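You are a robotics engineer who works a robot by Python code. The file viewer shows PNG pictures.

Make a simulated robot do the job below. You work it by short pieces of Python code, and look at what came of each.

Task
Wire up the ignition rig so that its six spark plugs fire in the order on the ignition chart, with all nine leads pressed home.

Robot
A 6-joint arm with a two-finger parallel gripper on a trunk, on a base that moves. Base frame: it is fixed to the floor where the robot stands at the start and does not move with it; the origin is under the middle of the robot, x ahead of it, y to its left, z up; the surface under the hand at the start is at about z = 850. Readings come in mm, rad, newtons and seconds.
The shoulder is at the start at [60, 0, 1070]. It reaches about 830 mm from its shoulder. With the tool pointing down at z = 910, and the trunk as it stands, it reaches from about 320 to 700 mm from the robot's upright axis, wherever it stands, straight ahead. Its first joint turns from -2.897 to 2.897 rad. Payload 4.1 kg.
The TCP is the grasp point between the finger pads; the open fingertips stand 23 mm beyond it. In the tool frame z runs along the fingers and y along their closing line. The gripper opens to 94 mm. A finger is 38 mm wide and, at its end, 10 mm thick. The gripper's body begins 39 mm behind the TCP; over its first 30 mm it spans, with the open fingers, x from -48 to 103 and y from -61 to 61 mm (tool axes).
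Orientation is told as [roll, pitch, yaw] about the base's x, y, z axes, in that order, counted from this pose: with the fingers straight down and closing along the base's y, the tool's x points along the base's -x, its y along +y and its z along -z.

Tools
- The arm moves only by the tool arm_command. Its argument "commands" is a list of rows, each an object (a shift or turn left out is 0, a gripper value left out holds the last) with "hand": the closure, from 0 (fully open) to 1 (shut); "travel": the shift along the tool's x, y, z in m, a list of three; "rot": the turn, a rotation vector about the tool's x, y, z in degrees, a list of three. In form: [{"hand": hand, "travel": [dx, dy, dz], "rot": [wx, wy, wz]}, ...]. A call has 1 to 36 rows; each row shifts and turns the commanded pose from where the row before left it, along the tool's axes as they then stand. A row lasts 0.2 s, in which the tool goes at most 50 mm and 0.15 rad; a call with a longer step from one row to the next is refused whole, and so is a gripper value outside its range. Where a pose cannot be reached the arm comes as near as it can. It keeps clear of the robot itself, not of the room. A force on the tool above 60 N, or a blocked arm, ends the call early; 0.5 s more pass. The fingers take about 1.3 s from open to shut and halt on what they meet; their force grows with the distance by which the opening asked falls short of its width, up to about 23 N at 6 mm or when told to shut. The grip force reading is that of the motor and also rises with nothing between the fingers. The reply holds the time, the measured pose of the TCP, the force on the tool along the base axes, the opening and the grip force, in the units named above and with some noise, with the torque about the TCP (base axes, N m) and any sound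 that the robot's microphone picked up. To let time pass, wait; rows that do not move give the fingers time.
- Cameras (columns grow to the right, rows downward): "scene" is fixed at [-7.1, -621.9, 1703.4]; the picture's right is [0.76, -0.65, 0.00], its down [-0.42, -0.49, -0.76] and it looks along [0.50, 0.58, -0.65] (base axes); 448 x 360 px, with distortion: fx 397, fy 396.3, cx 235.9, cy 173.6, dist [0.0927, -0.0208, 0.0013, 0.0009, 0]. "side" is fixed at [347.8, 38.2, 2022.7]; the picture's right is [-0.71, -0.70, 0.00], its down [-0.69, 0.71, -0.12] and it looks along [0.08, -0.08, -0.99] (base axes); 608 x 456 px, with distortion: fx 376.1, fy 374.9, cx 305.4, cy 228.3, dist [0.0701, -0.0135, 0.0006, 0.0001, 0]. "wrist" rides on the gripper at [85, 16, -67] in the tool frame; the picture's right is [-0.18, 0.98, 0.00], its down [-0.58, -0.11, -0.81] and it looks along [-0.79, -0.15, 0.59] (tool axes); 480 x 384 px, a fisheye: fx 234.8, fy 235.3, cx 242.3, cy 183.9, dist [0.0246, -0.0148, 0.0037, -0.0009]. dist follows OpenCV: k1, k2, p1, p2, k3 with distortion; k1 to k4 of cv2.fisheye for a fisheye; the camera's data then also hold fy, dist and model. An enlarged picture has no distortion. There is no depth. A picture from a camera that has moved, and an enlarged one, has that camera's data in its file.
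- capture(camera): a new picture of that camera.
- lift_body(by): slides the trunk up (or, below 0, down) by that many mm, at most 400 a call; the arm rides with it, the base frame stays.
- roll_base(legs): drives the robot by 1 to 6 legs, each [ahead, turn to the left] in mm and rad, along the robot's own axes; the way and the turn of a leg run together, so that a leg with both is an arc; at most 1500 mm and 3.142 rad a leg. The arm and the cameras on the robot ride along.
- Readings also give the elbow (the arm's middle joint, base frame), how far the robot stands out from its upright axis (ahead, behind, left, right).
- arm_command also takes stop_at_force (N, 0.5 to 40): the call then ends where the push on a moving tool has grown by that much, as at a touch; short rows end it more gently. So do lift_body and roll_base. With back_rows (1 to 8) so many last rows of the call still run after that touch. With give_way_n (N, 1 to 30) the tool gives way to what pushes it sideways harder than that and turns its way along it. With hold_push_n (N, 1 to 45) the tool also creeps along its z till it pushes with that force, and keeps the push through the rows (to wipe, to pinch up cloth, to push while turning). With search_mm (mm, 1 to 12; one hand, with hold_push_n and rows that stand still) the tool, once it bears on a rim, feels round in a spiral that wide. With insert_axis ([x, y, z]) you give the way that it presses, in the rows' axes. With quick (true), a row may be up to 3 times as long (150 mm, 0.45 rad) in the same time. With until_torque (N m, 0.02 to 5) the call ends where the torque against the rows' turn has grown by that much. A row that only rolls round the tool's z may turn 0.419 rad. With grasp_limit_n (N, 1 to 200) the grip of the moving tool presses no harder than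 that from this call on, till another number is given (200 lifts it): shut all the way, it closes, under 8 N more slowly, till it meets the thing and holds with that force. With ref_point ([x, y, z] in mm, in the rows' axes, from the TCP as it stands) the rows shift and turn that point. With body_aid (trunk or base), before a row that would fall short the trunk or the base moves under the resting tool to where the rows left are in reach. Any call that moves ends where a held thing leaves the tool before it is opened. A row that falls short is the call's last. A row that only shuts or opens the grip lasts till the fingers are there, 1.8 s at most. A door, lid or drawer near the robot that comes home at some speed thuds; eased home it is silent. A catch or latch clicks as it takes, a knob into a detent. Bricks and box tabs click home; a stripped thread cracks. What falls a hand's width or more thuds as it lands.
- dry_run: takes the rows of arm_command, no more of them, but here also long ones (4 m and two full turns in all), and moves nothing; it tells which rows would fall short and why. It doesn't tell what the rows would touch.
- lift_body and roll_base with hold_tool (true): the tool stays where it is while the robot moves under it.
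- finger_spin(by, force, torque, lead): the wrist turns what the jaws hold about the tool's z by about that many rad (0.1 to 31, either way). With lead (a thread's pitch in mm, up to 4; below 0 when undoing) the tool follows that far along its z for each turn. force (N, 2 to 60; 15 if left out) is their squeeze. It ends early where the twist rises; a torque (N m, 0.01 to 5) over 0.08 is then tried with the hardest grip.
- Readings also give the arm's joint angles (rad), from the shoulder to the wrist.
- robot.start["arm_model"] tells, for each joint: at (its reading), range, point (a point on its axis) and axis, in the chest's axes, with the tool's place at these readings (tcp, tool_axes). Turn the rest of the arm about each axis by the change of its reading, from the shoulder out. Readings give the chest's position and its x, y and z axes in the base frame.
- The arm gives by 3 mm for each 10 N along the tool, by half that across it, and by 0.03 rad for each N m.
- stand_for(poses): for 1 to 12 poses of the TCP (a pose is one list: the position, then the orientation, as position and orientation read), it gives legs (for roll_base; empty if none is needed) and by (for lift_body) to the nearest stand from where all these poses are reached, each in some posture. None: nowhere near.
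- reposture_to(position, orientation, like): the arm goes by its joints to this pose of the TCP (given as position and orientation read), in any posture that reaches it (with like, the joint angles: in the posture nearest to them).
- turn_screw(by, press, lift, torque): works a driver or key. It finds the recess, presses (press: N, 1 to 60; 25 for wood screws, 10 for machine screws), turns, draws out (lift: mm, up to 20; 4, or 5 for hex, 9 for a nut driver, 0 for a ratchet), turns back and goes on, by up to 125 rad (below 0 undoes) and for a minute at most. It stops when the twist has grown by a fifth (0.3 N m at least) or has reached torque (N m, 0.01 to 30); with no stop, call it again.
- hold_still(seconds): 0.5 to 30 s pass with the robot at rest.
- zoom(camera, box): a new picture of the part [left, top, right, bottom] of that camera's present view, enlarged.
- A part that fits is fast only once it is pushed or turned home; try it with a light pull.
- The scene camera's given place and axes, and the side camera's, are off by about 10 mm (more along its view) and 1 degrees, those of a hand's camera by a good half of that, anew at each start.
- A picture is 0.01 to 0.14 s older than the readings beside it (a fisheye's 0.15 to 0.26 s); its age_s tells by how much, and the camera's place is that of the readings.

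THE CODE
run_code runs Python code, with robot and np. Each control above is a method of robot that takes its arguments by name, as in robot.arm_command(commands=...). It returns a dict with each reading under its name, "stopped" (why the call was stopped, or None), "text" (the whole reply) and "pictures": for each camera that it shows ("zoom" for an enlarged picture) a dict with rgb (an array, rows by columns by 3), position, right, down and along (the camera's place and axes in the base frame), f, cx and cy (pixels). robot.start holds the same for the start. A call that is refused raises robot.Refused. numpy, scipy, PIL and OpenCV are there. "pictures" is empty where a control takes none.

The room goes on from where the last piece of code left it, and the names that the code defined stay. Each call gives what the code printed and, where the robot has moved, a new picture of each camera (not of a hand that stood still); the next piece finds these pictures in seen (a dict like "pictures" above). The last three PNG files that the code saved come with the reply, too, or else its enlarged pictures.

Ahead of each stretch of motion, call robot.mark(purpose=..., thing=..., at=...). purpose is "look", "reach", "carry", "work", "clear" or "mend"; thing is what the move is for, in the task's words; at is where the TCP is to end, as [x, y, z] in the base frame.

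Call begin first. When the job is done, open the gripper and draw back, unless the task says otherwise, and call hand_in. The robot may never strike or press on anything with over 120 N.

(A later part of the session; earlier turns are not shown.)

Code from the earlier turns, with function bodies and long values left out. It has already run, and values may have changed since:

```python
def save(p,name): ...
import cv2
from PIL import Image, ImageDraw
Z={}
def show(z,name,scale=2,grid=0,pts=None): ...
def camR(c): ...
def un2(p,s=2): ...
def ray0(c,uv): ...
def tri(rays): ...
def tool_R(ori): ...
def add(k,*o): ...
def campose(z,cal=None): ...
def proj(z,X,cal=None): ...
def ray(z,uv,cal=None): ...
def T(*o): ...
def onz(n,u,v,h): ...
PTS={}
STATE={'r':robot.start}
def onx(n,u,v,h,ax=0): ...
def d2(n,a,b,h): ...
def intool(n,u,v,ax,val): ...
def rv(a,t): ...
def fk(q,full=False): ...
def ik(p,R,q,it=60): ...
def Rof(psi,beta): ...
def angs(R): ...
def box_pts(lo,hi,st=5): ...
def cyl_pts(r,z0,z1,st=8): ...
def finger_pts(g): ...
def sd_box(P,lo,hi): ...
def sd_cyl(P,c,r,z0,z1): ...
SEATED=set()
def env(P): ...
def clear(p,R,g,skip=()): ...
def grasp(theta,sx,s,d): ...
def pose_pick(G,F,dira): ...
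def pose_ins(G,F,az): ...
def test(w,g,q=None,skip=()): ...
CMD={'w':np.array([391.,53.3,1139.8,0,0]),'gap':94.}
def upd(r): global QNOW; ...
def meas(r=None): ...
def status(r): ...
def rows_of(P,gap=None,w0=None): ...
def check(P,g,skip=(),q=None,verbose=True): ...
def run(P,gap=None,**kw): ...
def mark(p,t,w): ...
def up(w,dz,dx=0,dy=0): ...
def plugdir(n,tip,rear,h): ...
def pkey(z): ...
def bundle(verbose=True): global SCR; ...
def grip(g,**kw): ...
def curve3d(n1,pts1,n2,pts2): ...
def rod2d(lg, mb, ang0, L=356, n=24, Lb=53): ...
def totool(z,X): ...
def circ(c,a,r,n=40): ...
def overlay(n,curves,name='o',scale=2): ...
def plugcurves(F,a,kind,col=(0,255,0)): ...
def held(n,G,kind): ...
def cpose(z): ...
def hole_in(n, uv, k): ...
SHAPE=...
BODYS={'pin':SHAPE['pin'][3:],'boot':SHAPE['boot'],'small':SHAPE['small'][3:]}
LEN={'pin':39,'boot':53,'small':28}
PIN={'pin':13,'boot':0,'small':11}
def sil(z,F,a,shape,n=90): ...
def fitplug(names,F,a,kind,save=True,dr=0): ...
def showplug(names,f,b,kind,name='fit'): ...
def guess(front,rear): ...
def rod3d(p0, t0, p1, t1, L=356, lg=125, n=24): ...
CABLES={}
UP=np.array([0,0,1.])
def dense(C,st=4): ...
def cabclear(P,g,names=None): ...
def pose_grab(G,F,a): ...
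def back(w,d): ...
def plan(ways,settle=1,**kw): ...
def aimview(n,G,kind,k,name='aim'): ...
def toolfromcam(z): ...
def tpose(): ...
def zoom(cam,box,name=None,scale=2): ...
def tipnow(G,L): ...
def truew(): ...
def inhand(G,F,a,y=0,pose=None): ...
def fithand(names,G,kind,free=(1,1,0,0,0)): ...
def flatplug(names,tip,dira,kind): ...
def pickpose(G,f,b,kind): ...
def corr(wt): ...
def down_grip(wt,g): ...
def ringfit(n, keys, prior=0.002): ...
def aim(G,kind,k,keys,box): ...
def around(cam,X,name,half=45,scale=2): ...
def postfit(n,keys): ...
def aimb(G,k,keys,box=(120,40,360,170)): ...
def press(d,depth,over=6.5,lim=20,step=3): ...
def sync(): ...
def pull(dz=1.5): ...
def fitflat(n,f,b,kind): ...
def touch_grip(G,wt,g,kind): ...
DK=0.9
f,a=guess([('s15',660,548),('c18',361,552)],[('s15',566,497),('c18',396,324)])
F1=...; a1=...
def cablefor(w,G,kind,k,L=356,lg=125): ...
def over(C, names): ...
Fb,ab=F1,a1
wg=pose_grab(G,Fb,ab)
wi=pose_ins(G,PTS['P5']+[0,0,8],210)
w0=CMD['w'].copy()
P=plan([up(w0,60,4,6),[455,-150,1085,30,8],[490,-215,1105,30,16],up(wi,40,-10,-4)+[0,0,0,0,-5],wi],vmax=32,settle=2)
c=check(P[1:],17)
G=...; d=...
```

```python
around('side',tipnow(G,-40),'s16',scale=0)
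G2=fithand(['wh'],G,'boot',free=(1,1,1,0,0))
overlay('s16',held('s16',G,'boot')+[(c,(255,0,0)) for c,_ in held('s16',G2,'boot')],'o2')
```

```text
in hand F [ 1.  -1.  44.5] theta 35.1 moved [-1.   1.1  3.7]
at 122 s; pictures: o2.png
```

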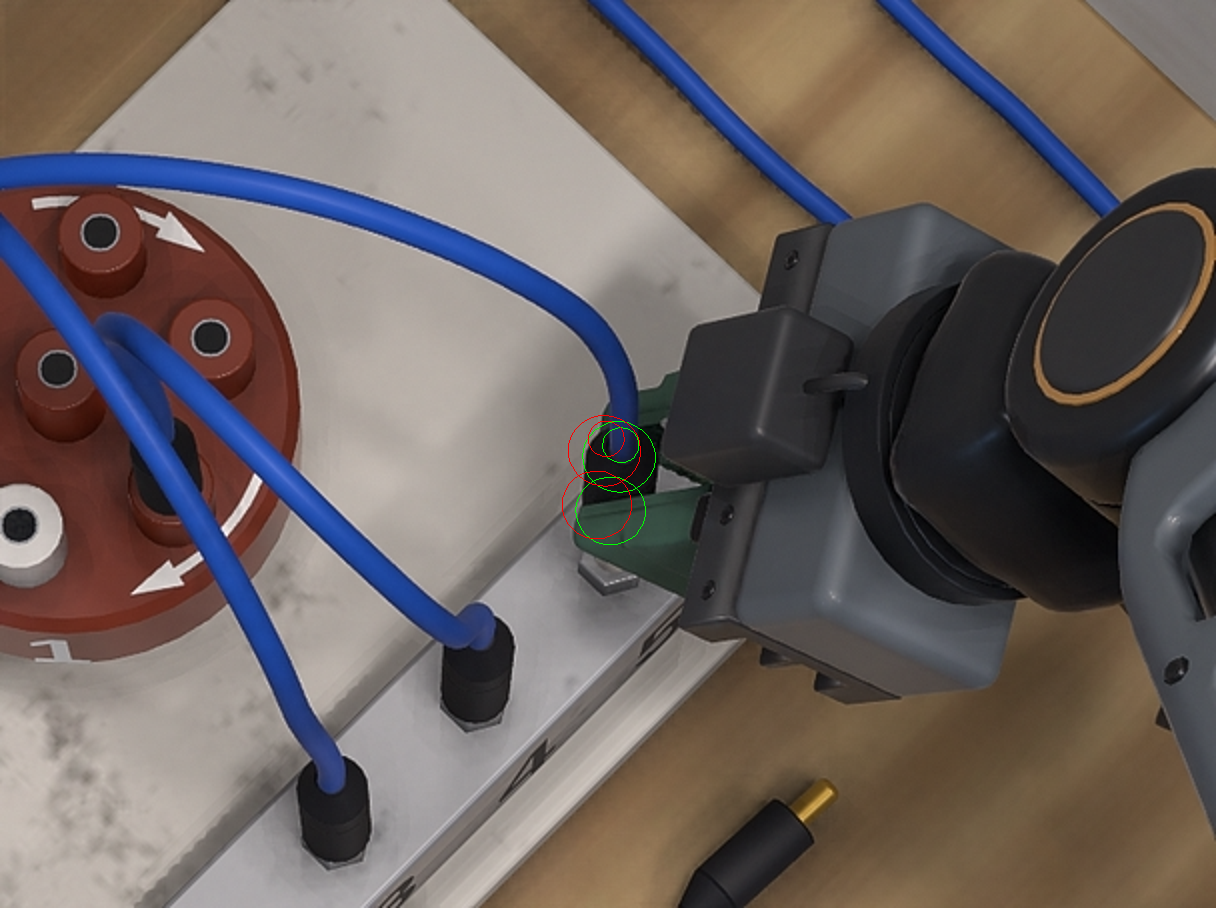

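```python
d=d+tpose()[1][:,1]*.3
mark('work','press the boot onto spark plug 5',up(CMD['w'],d[2]-30,d[0],d[1]))
r=press(d,30.5,step=3.5)
zoom('wrist',[205,85,285,160],'w31')
if r.get('heard'): pull(); SEATED.add('P5')
around('side',PTS['rL'],'s17',half=60); around('scene',(300,-30,850),'c20',half=220)
```

```text
t 125.4 stop None meas [ 523.9 -239.2  944.7   30.2   35.8] cmd [ 522.5 -241.8  937.1   30.    35.1] F [3.1, 2.2, 11.8] gap 16.7 gf 23.5 q [  38.   36.   99.   52.   43. -107.]
    mean force : [3.62, 1.81, 11.07]
    joints allow a turn about the tool's z of : [4.887, -1.047]
    heard : snap
went 39.6 of 39.3
t 126.3 stop None meas [ 524.4 -239.   945.2   30.2   34.8] cmd [ 522.5 -241.8  946.5   30.    35.1] F [3.8, 0.5, -9.0] gap 16.7 gf 22.7 q [  37.   35.   99.   51.   43. -105.]
    mean force : [4.01, -0.19, -6.8]
    joints allow a turn about the tool's z of : [4.712, -1.047]
rose by -1.0
at 126 s; pictures: scene, wrist, side, w31.png, s17.png, c20.png
```

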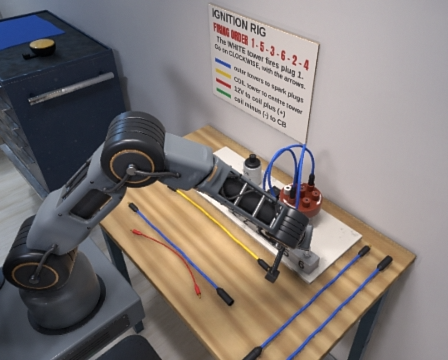

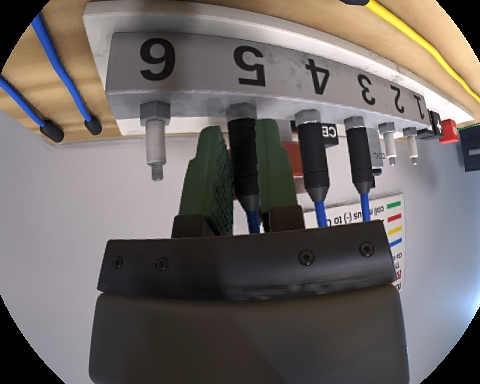

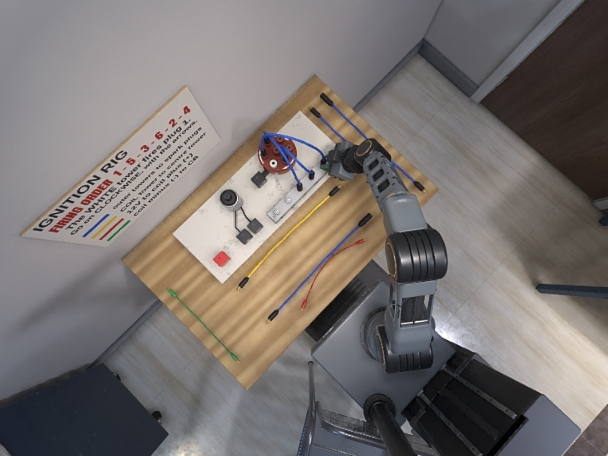

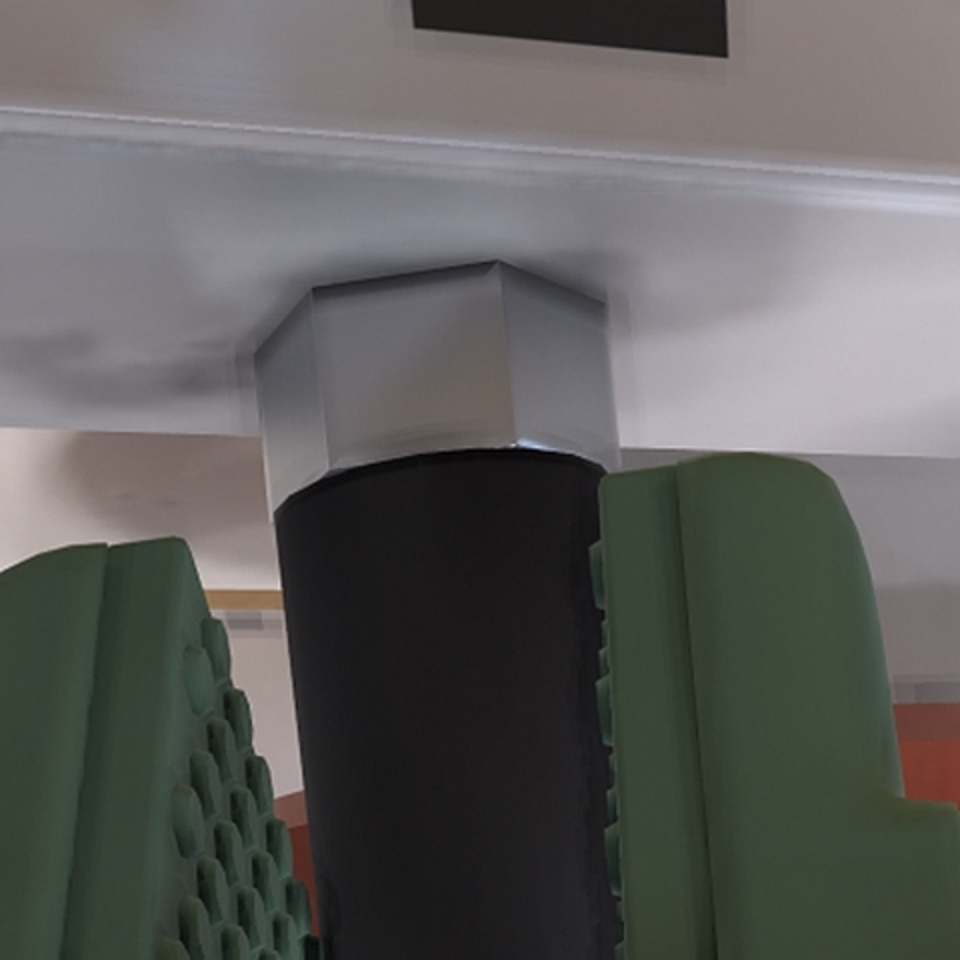

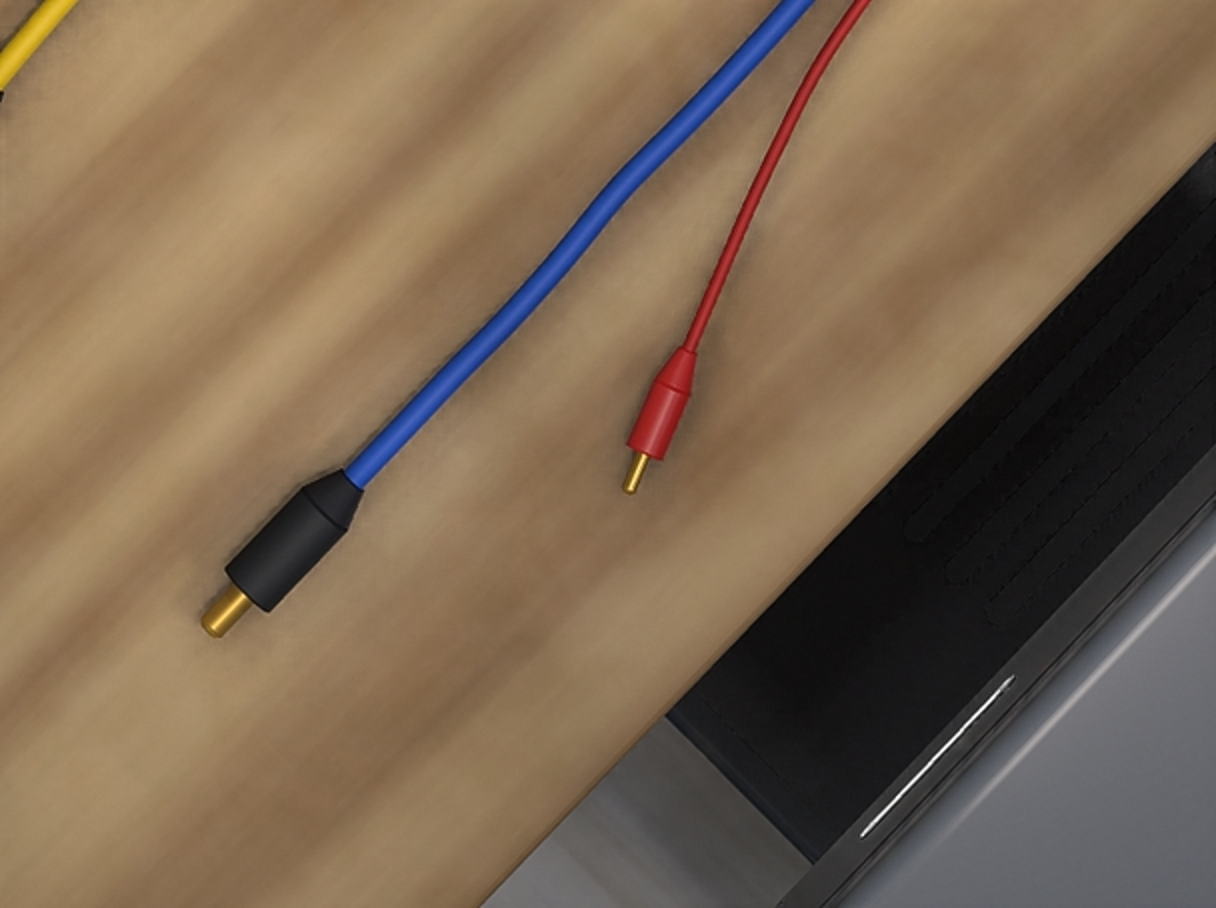

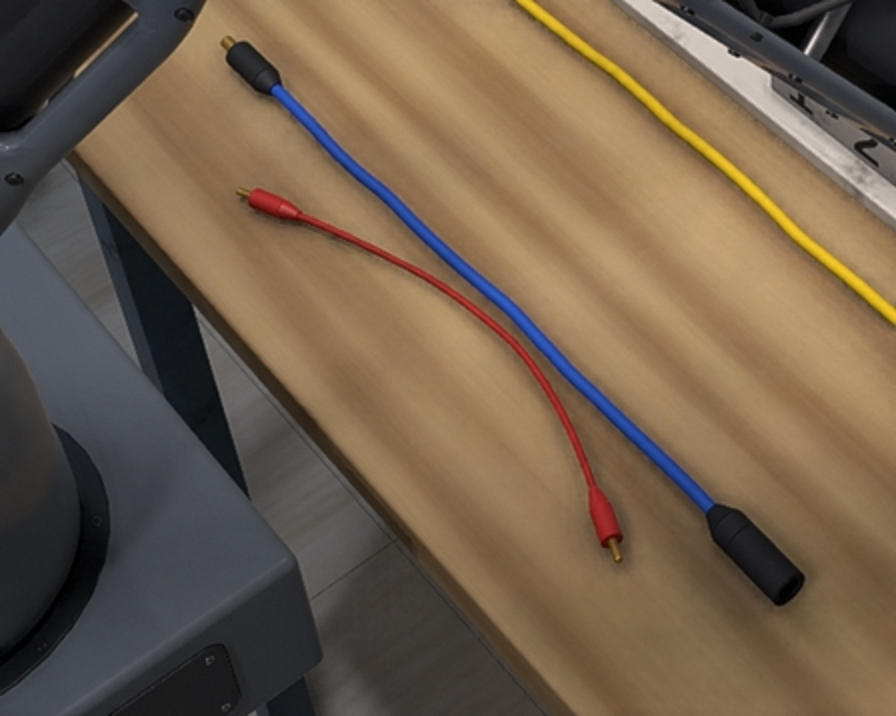

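```python
CABLES['A']=rod3d(PTS['A']+38*UP,UP,PTS['P5']+21*UP,UP)
t=onz('s17',629,492,855); fa=onz('s17',644,454,855); cy=onz('s17',673,388,855); re=onz('s17',687,349,855)
print(t,np.linalg.norm(t-fa),np.linalg.norm(fa-cy),np.linalg.norm(cy-re),np.linalg.norm(onz('s17',627,446,855)-onz('s17',662,461,855)),np.degrees(np.arctan2(*(t-re)[1::-1])))
SHAPE['small']=[(11.5,1.3),(10.7,2),(0,2),(0,5),(-18,5),(-29.5,2.4)]; BODYS['small']=SHAPE['small'][3:]; LEN['small']=29.5; PIN['small']=11.5
f,b=flatplug(['s17','c20'],t,np.degrees(np.arctan2(*(t-re)[1::-1])),'small')
G=grasp(28,1,13,5.5); G['F'][1]=-.3; wp=pickpose(G,f,b,'small'); print(wp,test(wp,20))
for az in (80,90,100,110,120,180): print(az,test(pose_ins(G,PTS['PL'],az),10))
```

```text
[282.  128.6 855. ] 10.117233575131333 17.909938889623913 10.3149194822943 9.567982113606492 112.03401577256385
F [286.6 119.2 853.6] dir 109.6 dip 3.4 moved [-0.3  1.1 -0.6  1.   0.5] score 1.05
[295.1  96.3 877.1 -70.4 -62. ] ([10, 38, 136, 58, 65, 6], np.float64(0.0), [(-0.5, 'finger', 'table'), (8.2, 'block', 'table'), (20.7, 'body', 'table'), (38.8, 'flange', 'table')])
80 ([-20, 50, 75, 155, -72, -48], np.float64(0.0), [(0.6, 'finger', 'PL'), (23.9, 'finger', 'MI'), (35.2, 'finger', 'board'), (38.7, 'finger', '12V')])
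90 ([-21, 47, 81, 151, -66, -54], np.float64(0.0), [(1.0, 'finger', 'PL'), (26.0, 'finger', 'MI'), (35.2, 'finger', 'board'), (41.0, 'finger', '12V')])
100 ([-22, 44, 86, 148, -60, -60], np.float64(0.0), [(0.4, 'finger', 'PL'), (23.9, 'finger', 'MI'), (35.2, 'finger', 'board'), (38.6, 'finger', '12V')])
110 ([-22, 41, 91, 145, -54, -66], np.float64(0.0), [(-0.7, 'finger', 'PL'), (22.0, 'finger', 'MI'), (35.2, 'finger', 'board'), (37.3, 'finger', '12V')])
120 ([-22, 38, 96, 141, -48, -71], np.float64(0.0), [(-1.2, 'finger', 'PL'), (20.5, 'finger', 'MI'), (35.2, 'finger', 'board'), (37.2, 'finger', '12V')])
180 ([-13, 28, 115, -32, 11, 42], np.float64(0.0), [(-0.7, 'finger', 'PL'), (13.3, 'finger', 'MI'), (35.2, 'finger', 'board'), (45.2, 'finger', 'table')])
at 126 s; pictures: fit.png
```

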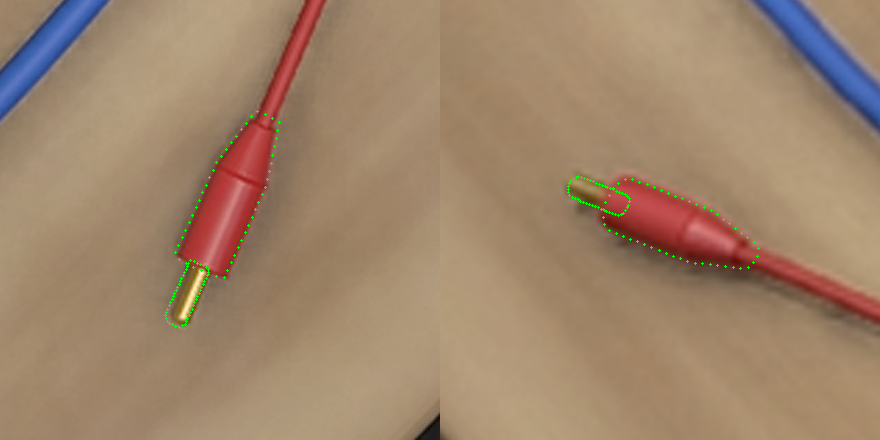

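```python
SHAPE['small']=[(10.7,1.3),(10,1.9),(0,1.9),(0,5),(-18,5),(-28,2.1)]; BODYS['small']=SHAPE['small'][3:]; LEN['small']=28; PIN['small']=10.7
f,b=fitflat('s17',f,b,'small'); wp=pickpose(G,f,b,'small')
mark('clear','blue lead, boot',back(CMD['w'],40)); grip(25); sync(); w0=CMD['w'].copy()
P=plan([back(w0,40),[420,-130,1010,0,5],[320,50,960,-58,-48],up(wp,22)],vmax=42)
c=check(P[2:],24); cabclear(P,25); check([wp],20,q=c['q'])
if c['ok']:
    mark('reach','red lead, first plug',wp)
    r=run(P,gap=[25]*4+[22]*(len(P)-4))
    zoom('wrist',[190,90,300,210],'w32',0); f,b=fitflat('w32',f,b,'small'); wp=pickpose(G,f,b,'small'); print(wp,truew())
```

```text
flat F [286.8 119.  855. ] dir 109.5 moved [ 0.1 -0.3 -0.1]
t 128.0 stop None meas [ 525.3 -238.7  944.2   30.2   34.8] cmd [ 522.5 -241.8  946.5   30.    35.1] F [-0.8, -0.6, 0.7] gap 24.3 gf 0.1 q [  37.   36.   99.   51.   43. -105.]
    mean force : [0.09, -0.35, 0.01]
    joints allow a turn about the tool's z of : [4.712, -1.047]
rows 21 ikerr 0.000 limit margin [125.  84.  10. 107.  44.  78.] max dq 16 min|q6| 38 qend [ 10.  34. 137.  57.  67.   9.] clear [(21.5, 'finger', 'table', 19), (21.5, 'finger', 'table', 20), (26.6, 'finger', 'P5', 0)]
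E [32, 39, 35, 32, 32, 38, 51, 67, 82, 95, 105, 104, 103, 101, 101, 101, 102, 108, 119, 136, 151, 159, 159]
B [79, 86, 80, 73, 72, 73, 74, 79, 86, 95, 104, 111, 107, 103, 100, 97, 98, 102, 110, 123, 136, 143, 143]
A [10, 15, 25, 41, 60, 77, 92, 110, 128, 144, 151, 150, 149, 148, 148, 149, 151, 157, 167, 180, 190, 197, 197]
rows 1 ikerr 0.000 limit margin [154.  80.  11. 106.  50. 167.] max dq 0 min|q6| 65 qend [ 10.  38. 136.  58.  65.   5.] clear [(-0.5, 'finger', 'table', 0)]
t 132.7 stop None meas [293.5  95.3 902.2 -70.2 -61.6] cmd [295.2  96.1 899.1 -70.5 -62. ] F [0.3, 0.2, 0.3] gap 21.6 gf 0.1 q [ 10.  33. 138.  56.  67.   9.]
    joints allow a turn about the tool's z of : [2.793, -3.142]
flat F [284.7 120.8 855. ] dir 111.7 moved [-1.6  2.   0.8]
[294.   98.3 877.1 -68.3 -62. ] [292.1  96.5 901.2 -70.3 -61.6]
at 133 s; pictures: scene, wrist, side, fit.png
```

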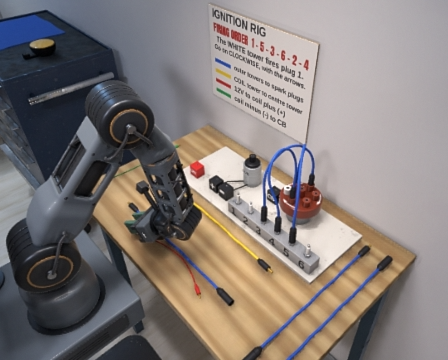

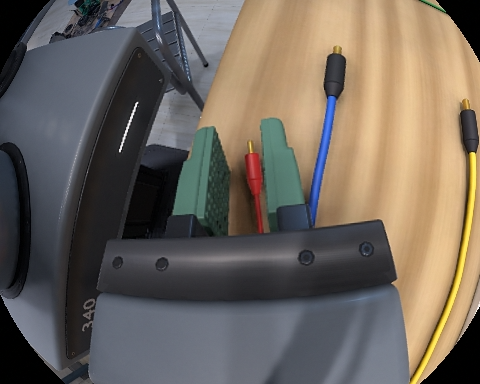

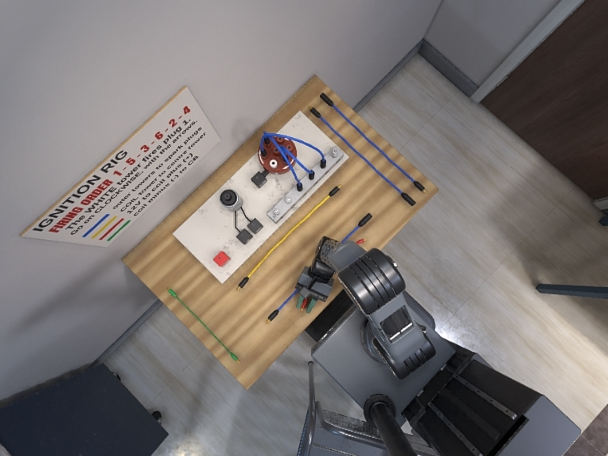

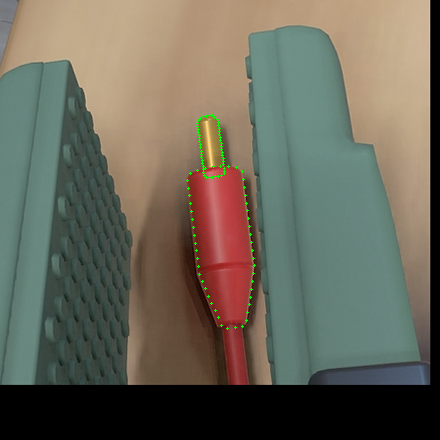

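```python
def touch_grip(G,f,b,g,kind):
    wt=pickpose(G,f,b,kind); wt[3]=CMD['w'][3]+(wt[3]-CMD['w'][3]+180)%360-180
    w=corr(wt); run(plan([up(w,4)],settle=1,vmax=14),gap=g)
    zoom('wrist',[190,80,310,220],'w32',0); f,b=fitflat('w32',f,b,kind); wt2=pickpose(G,f,b,kind); wt2[3]=wt[3]; w=corr(wt2)
    r=run(np.array([up(w,z) for z in (2.5,1,0,-1,-2,-3,-4,-5)]),stop_at_force=2.5); print('true',truew(),'aim',wt2)
    if not r['stopped']: print('NO TOUCH')
    r=grip(0)
    p,R=tpose(); a=R.T@np.array([*R[:2,2],0]); a/=np.linalg.norm(a); a[1]=0; th=np.degrees(np.arctan2(a[0],a[2]))
    s=(G['F']-np.array([-19,0,23.]))@G['a']; G2=grasp(th,1,s,BODYS[kind][0][1]+DK); G2['F'][1]=-.3
    zoom('wrist',[190,80,310,220],'wh',0); G2=fithand(['wh'],G2,kind); overlay('wh',held('wh',G2,kind),'o1')
    print('s = %.1f'%((G2['F']-np.array([-19,0,23.]))@G2['a'])); return G2
G=touch_grip(G,f,b,19,'small')
```

```text
t 134.6 stop None meas [295.8  99.4 882.7 -68.5 -61.7] cmd [297.1  97.9 879.  -68.3 -62. ] F [-0.8, 0.0, -0.5] gap 19.3 gf 0.1 q [  9.  37. 135.  56.  66.   7.]
    joints allow a turn about the tool's z of : [2.793, -2.967]
flat F [285.7 120.8 855. ] dir 111.2 moved [ 0.9 -0.1 -0.2]
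t 136.5 stop stopped in row 7: the force on the tool changed by as much as was asked; the commanded pose now lies on the row's line, as far along as the tool got meas [295.6  96.8 877.9 -68.6 -61.7] cmd [295.6  96.8 877.9 -68.6 -61.7] F [-0.5, 0.1, 0.4] gap 19.2 gf 0.0 q [  9.  38. 135.  56.  65.   6.]
    joints allow a turn about the tool's z of : [2.793, -2.967]
    stopped in row 7 : the force on the tool changed by as much as was asked; the commanded pose now lies on the row's line, as far along as the tool got
true [295.5  97.  876.6 -68.5 -61.8] aim [294.8  98.2 877.1 -68.3 -62. ]
t 137.3 stop None meas [294.8  95.9 878.3 -68.6 -61.7] cmd [295.6  96.8 877.9 -68.6 -61.7] F [0.1, -0.5, 0.2] gap 9.4 gf 22.7 q [ 10.  38. 135.  56.  65.   6.]
    mean force : [0.43, 0.05, 0.54]
    joints allow a turn about the tool's z of : [2.793, -2.967]
in hand F [-7.   0.1 32.9] theta 28.2 moved [0.4 1.4]
s = 14.4
at 137 s; pictures: scene, wrist, side, fit.png, o1.png
```

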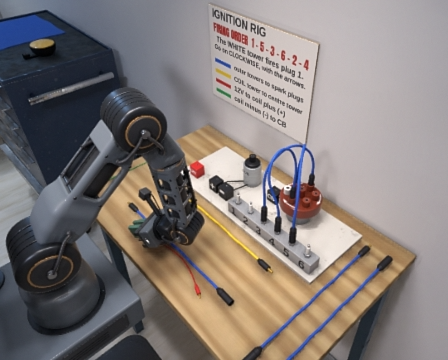

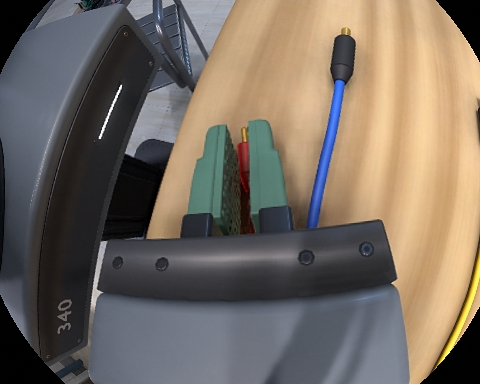

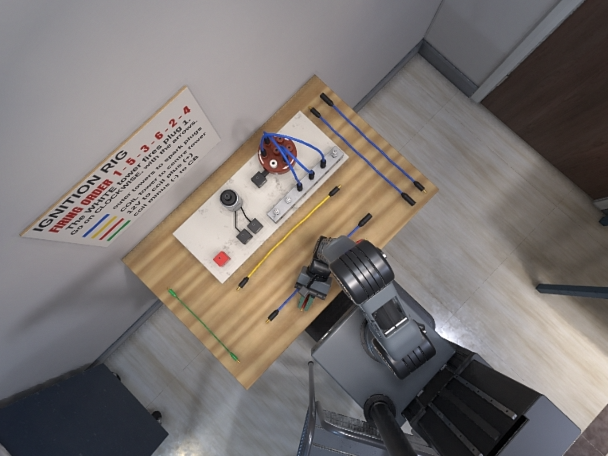

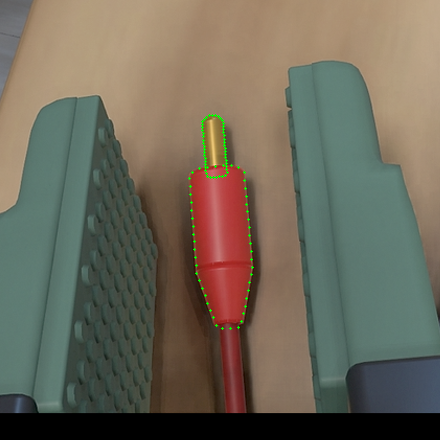

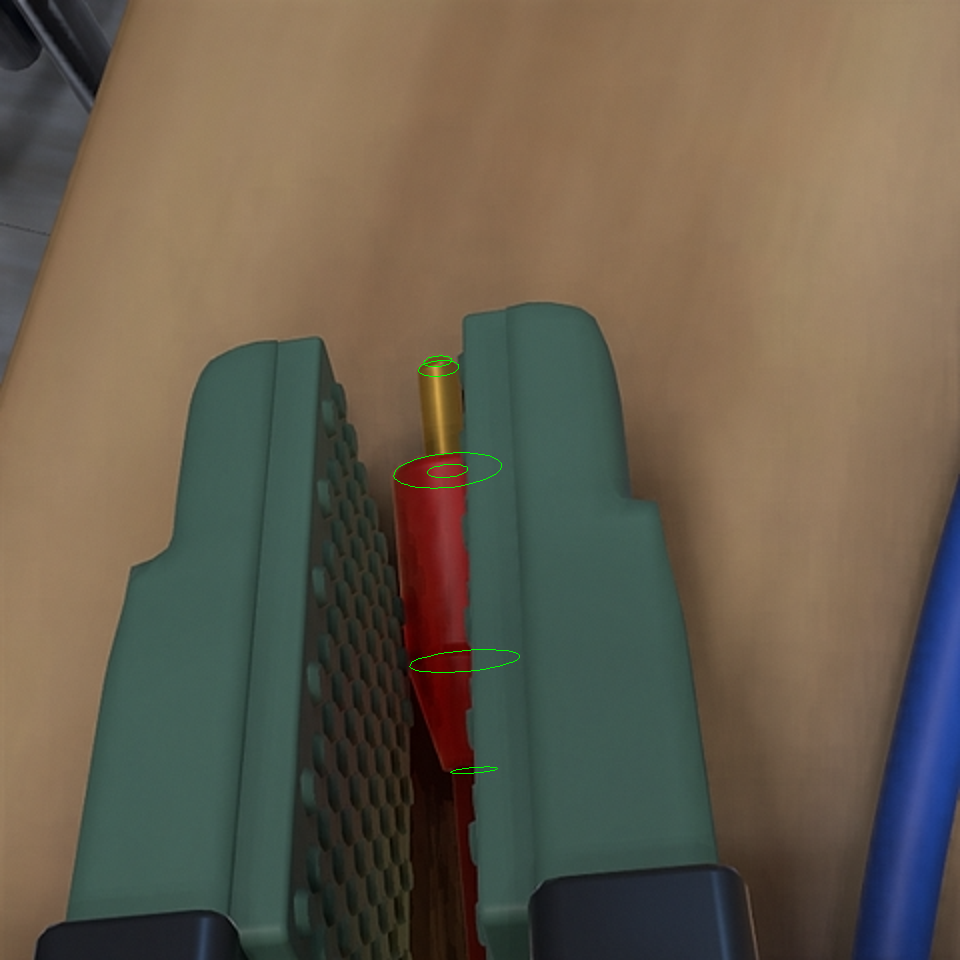

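```python
sync(); w0=CMD['w'].copy(); wi=pose_ins(G,PTS['PL']+[0,0,10.7+7],90); print(wi)
P=plan([up(w0,40,4,6)+[0,0,0,0,5],[410,135,990,-78,-22],[520,128,985,-88,15],wi],vmax=28,wmax=6,settle=2)
c=check(P[2:],10); cabclear(P,10)
if c['ok']:
    mark('carry','red lead, first plug to coil plus',wi)
    r=run(P)
    zoom('wrist',[190,80,310,220],'wh',0); G=fithand(['wh'],G,'small')
    d=aim(G,'small','PL',['MI'],[195,70,285,155])
    around('side',(490,20,880),'s18',half=130); around('scene',(490,40,900),'c21',half=130)
```

```text
[564.8 110.8 943.5 -90.   28.2]
rows 19 ikerr 0.000 limit margin [143.  73.   8. 110.  47.  47.] max dq 9 min|q6| 48 qend [-21.  45.  81. -28.  68. 125.] clear [(17.5, 'finger', 'PL', 16), (17.5, 'finger', 'PL', 17), (17.5, 'finger', 'PL', 18)]
E [160, 160, 162, 166, 173, 183, 194, 205, 216, 227, 238, 249, 260, 264, 261, 258, 252, 248, 246, 246, 246]
B [142, 143, 146, 149, 155, 163, 172, 182, 192, 200, 210, 217, 217, 218, 220, 222, 218, 214, 212, 212, 212]
A [196, 200, 207, 214, 221, 228, 235, 242, 248, 255, 261, 268, 270, 263, 257, 250, 240, 234, 231, 231, 231]
t 141.8 stop None meas [566.1 112.9 947.6 -89.7  28. ] cmd [564.8 110.8 943.5 -90.   28.2] F [-0.6, 0.3, 0.1] gap 9.4 gf 23.4 q [-21.  45.  80. -28.  68. 125.]
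    mean force : [0.08, 0.12, -0.14]
    joints allow a turn about the tool's z of : [0.698, -5.061]
in hand F [-7.  -0.1 32.9] theta 28.2 moved [-0.3 -0. ]
ring shift [-1.3  0.9  0.7] [1.8 0. ]
offset [-1.1 -0.4 -9.7] tilt [0.3 0.4]
at 142 s; pictures: scene, wrist, side, aim.png, s18.png, c21.png
```

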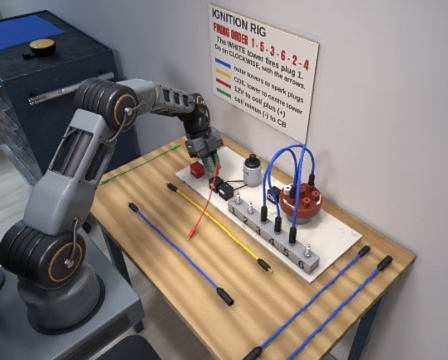

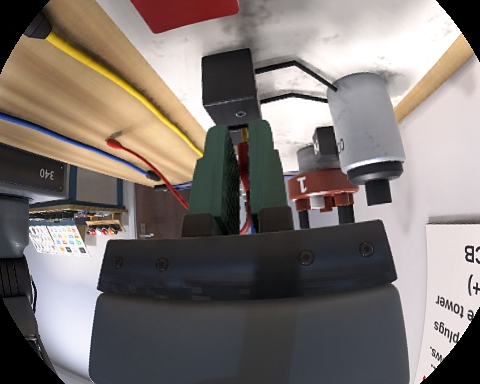

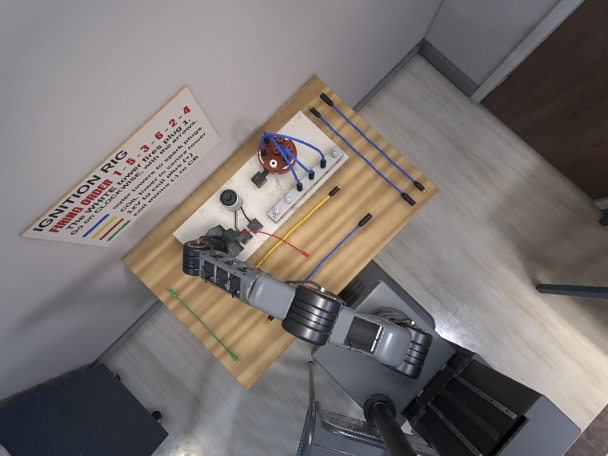

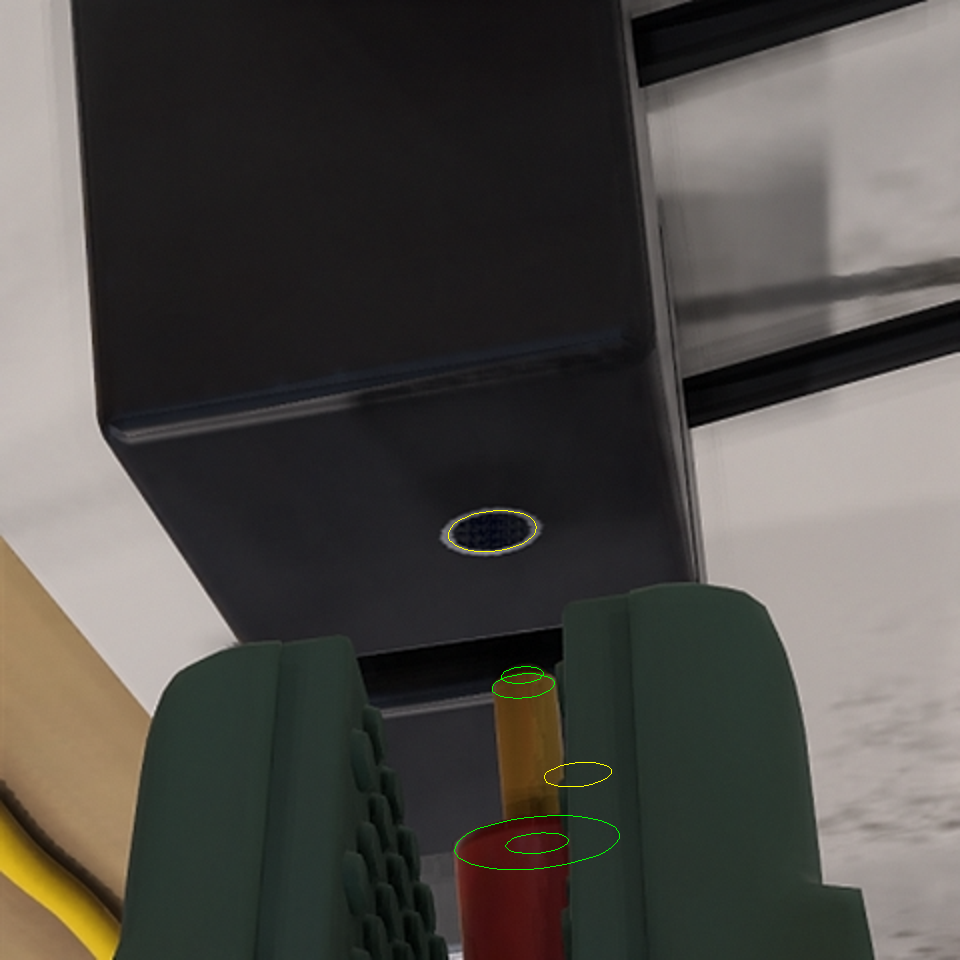

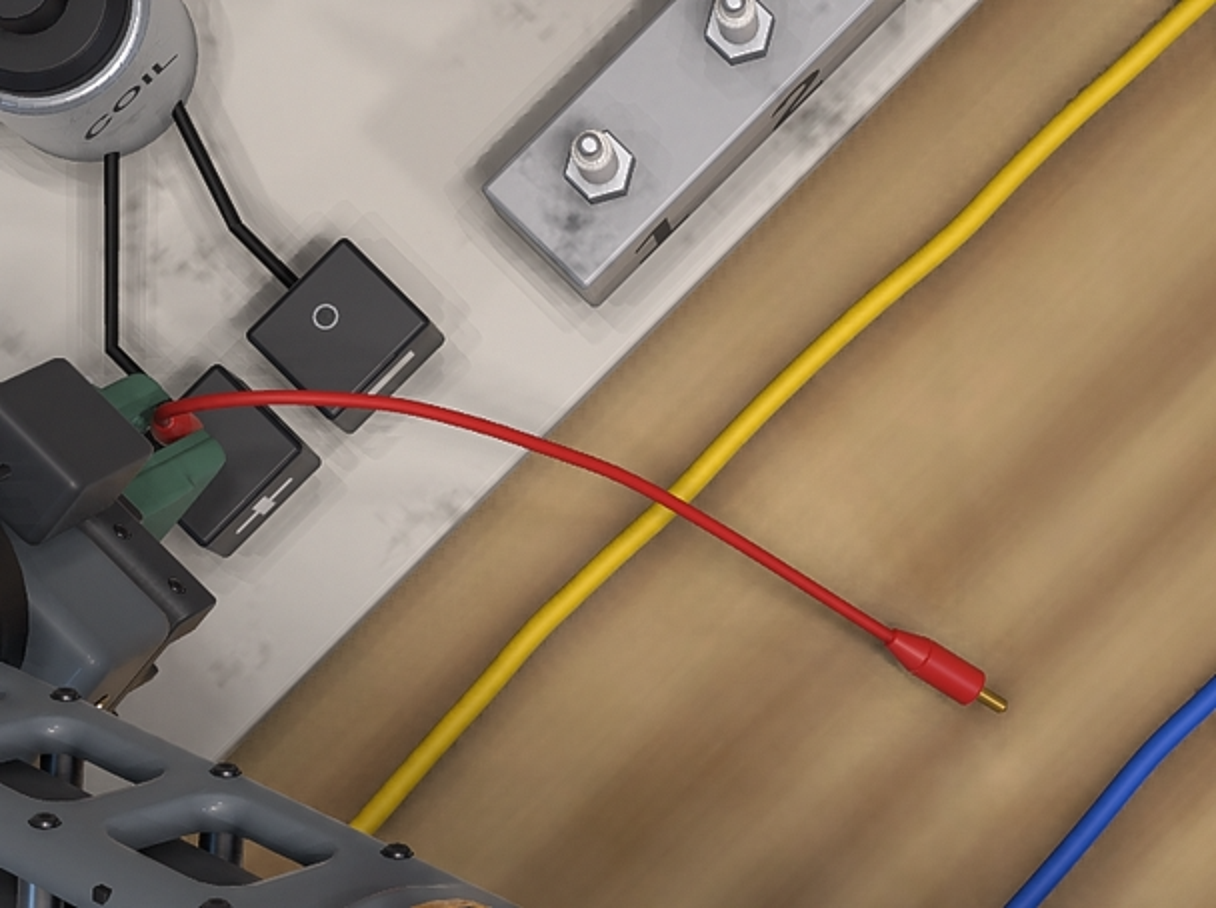

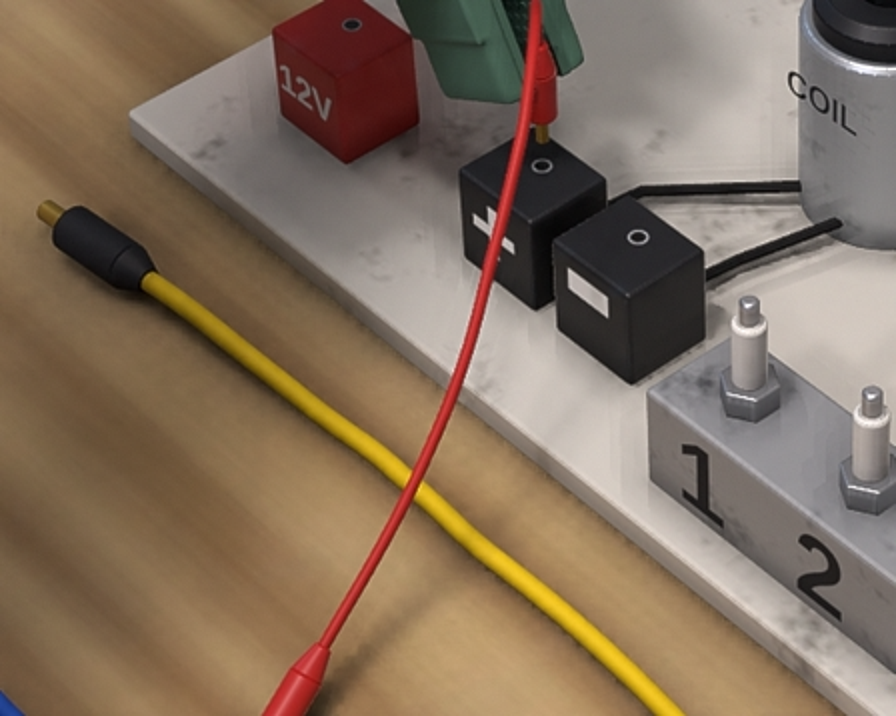

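```python
around('scene',PTS['PL']+[0,0,15],'c22',scale=0)
xs=ringfit('c22',['PL','MI'])
F1,a1=fitplug(['c22','wh'],tipnow(G,0),tpose()[1]@G['a'],'small')
print('hand model F',tipnow(G,0),'tilt',np.degrees(a1[:2]))
z=Z['c22']; overlay('c22',held('c22',G,'small')+[(circ(PTS['PL']+xs,UP,2.75),(255,255,0))],'o2',3)
```

```text
ring shift [ 0.8  1.  -1.1] [1.1 1.4]
F [564.3  87.4 922.3] dir -163.5 dip 89.3 moved [-0.1 -2.8  1.  -0.1  0.3] score 0.96
hand model F [564.7  90.4 921.3] tilt [-0.7 -0.2]
at 142 s; pictures: fit.png, o2.png
```

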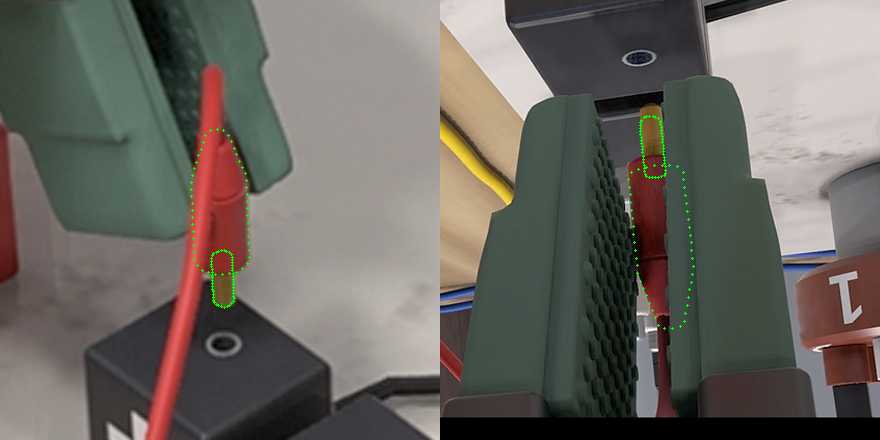

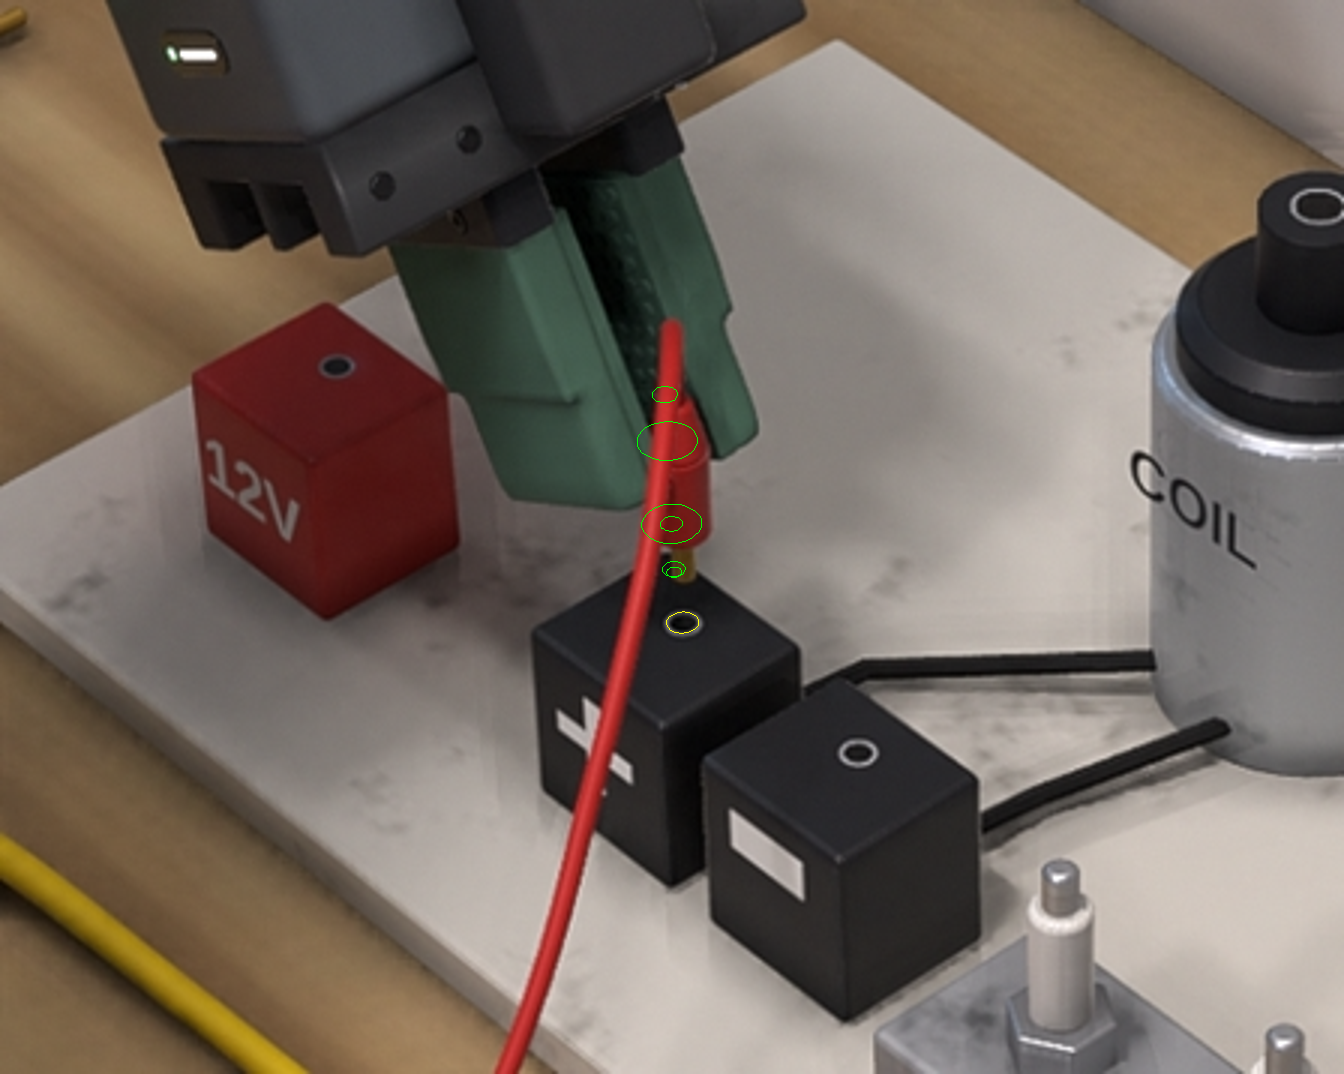

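```python
def near(d,h=2.5):
    w=CMD['w']+[d[0],d[1],d[2]+h,0,0]; w1=w.copy(); w1[2]=(CMD['w'][2]+w[2])/2
    return run(np.array([w1,w,w,w]))
def scenecheck(k,keys):
    around('scene',PTS[k]+[0,0,12],'c22',scale=0); z=Z['c22']; zw=Z['wa']
    xs=ringfit('c22',[k]+keys); F=PTS[k]+xs-d-(zw['tR']@G['a'])*PIN['small']
    c=proj(z,PTS[k]+[0,0,12]); k_=9; M=np.array([[k_,0,450-k_*c[0]],[0,k_,450-k_*c[1]]]); t=cv2.warpAffine(z['rgb'],M,(900,900),flags=cv2.INTER_CUBIC)
    for cv,_ in plugcurves(F,zw['tR']@G['a'],'small')+[(circ(PTS[k]+xs,UP,2.75),0)]:
        cv2.polylines(t,[np.round(np.c_[proj(z,cv),np.ones(len(cv))]@M.T).astype(np.int32)],False,(0,255,0),1)
    Image.fromarray(t).save('o2.png')
mark('work','press the red lead into coil plus',up(CMD['w'],d[2]-10.7,d[0],d[1]))
near(d); d=aim(G,'small','PL',[],[205,85,285,160]); scenecheck('PL',['MI'])
```

```text
t 142.7 stop None meas [566.7 111.6 939.1 -89.9  27.8] cmd [563.7 110.4 936.2 -90.   28.2] F [-0.1, 1.2, -0.5] gap 9.4 gf 22.9 q [-21.  45.  81. -28.  67. 125.]
    mean force : [0.03, -0.31, -0.27]
    joints allow a turn about the tool's z of : [0.698, -5.061]
ring shift [-0.5  0.4  0.2] [1.6]
offset [-0.5  1.1 -2.6] tilt [0.3 0.4]
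ring shift [ 0.8  1.  -1. ] [0.5 1.3]
at 143 s; pictures: scene, wrist, side, aim.png, o2.png
```

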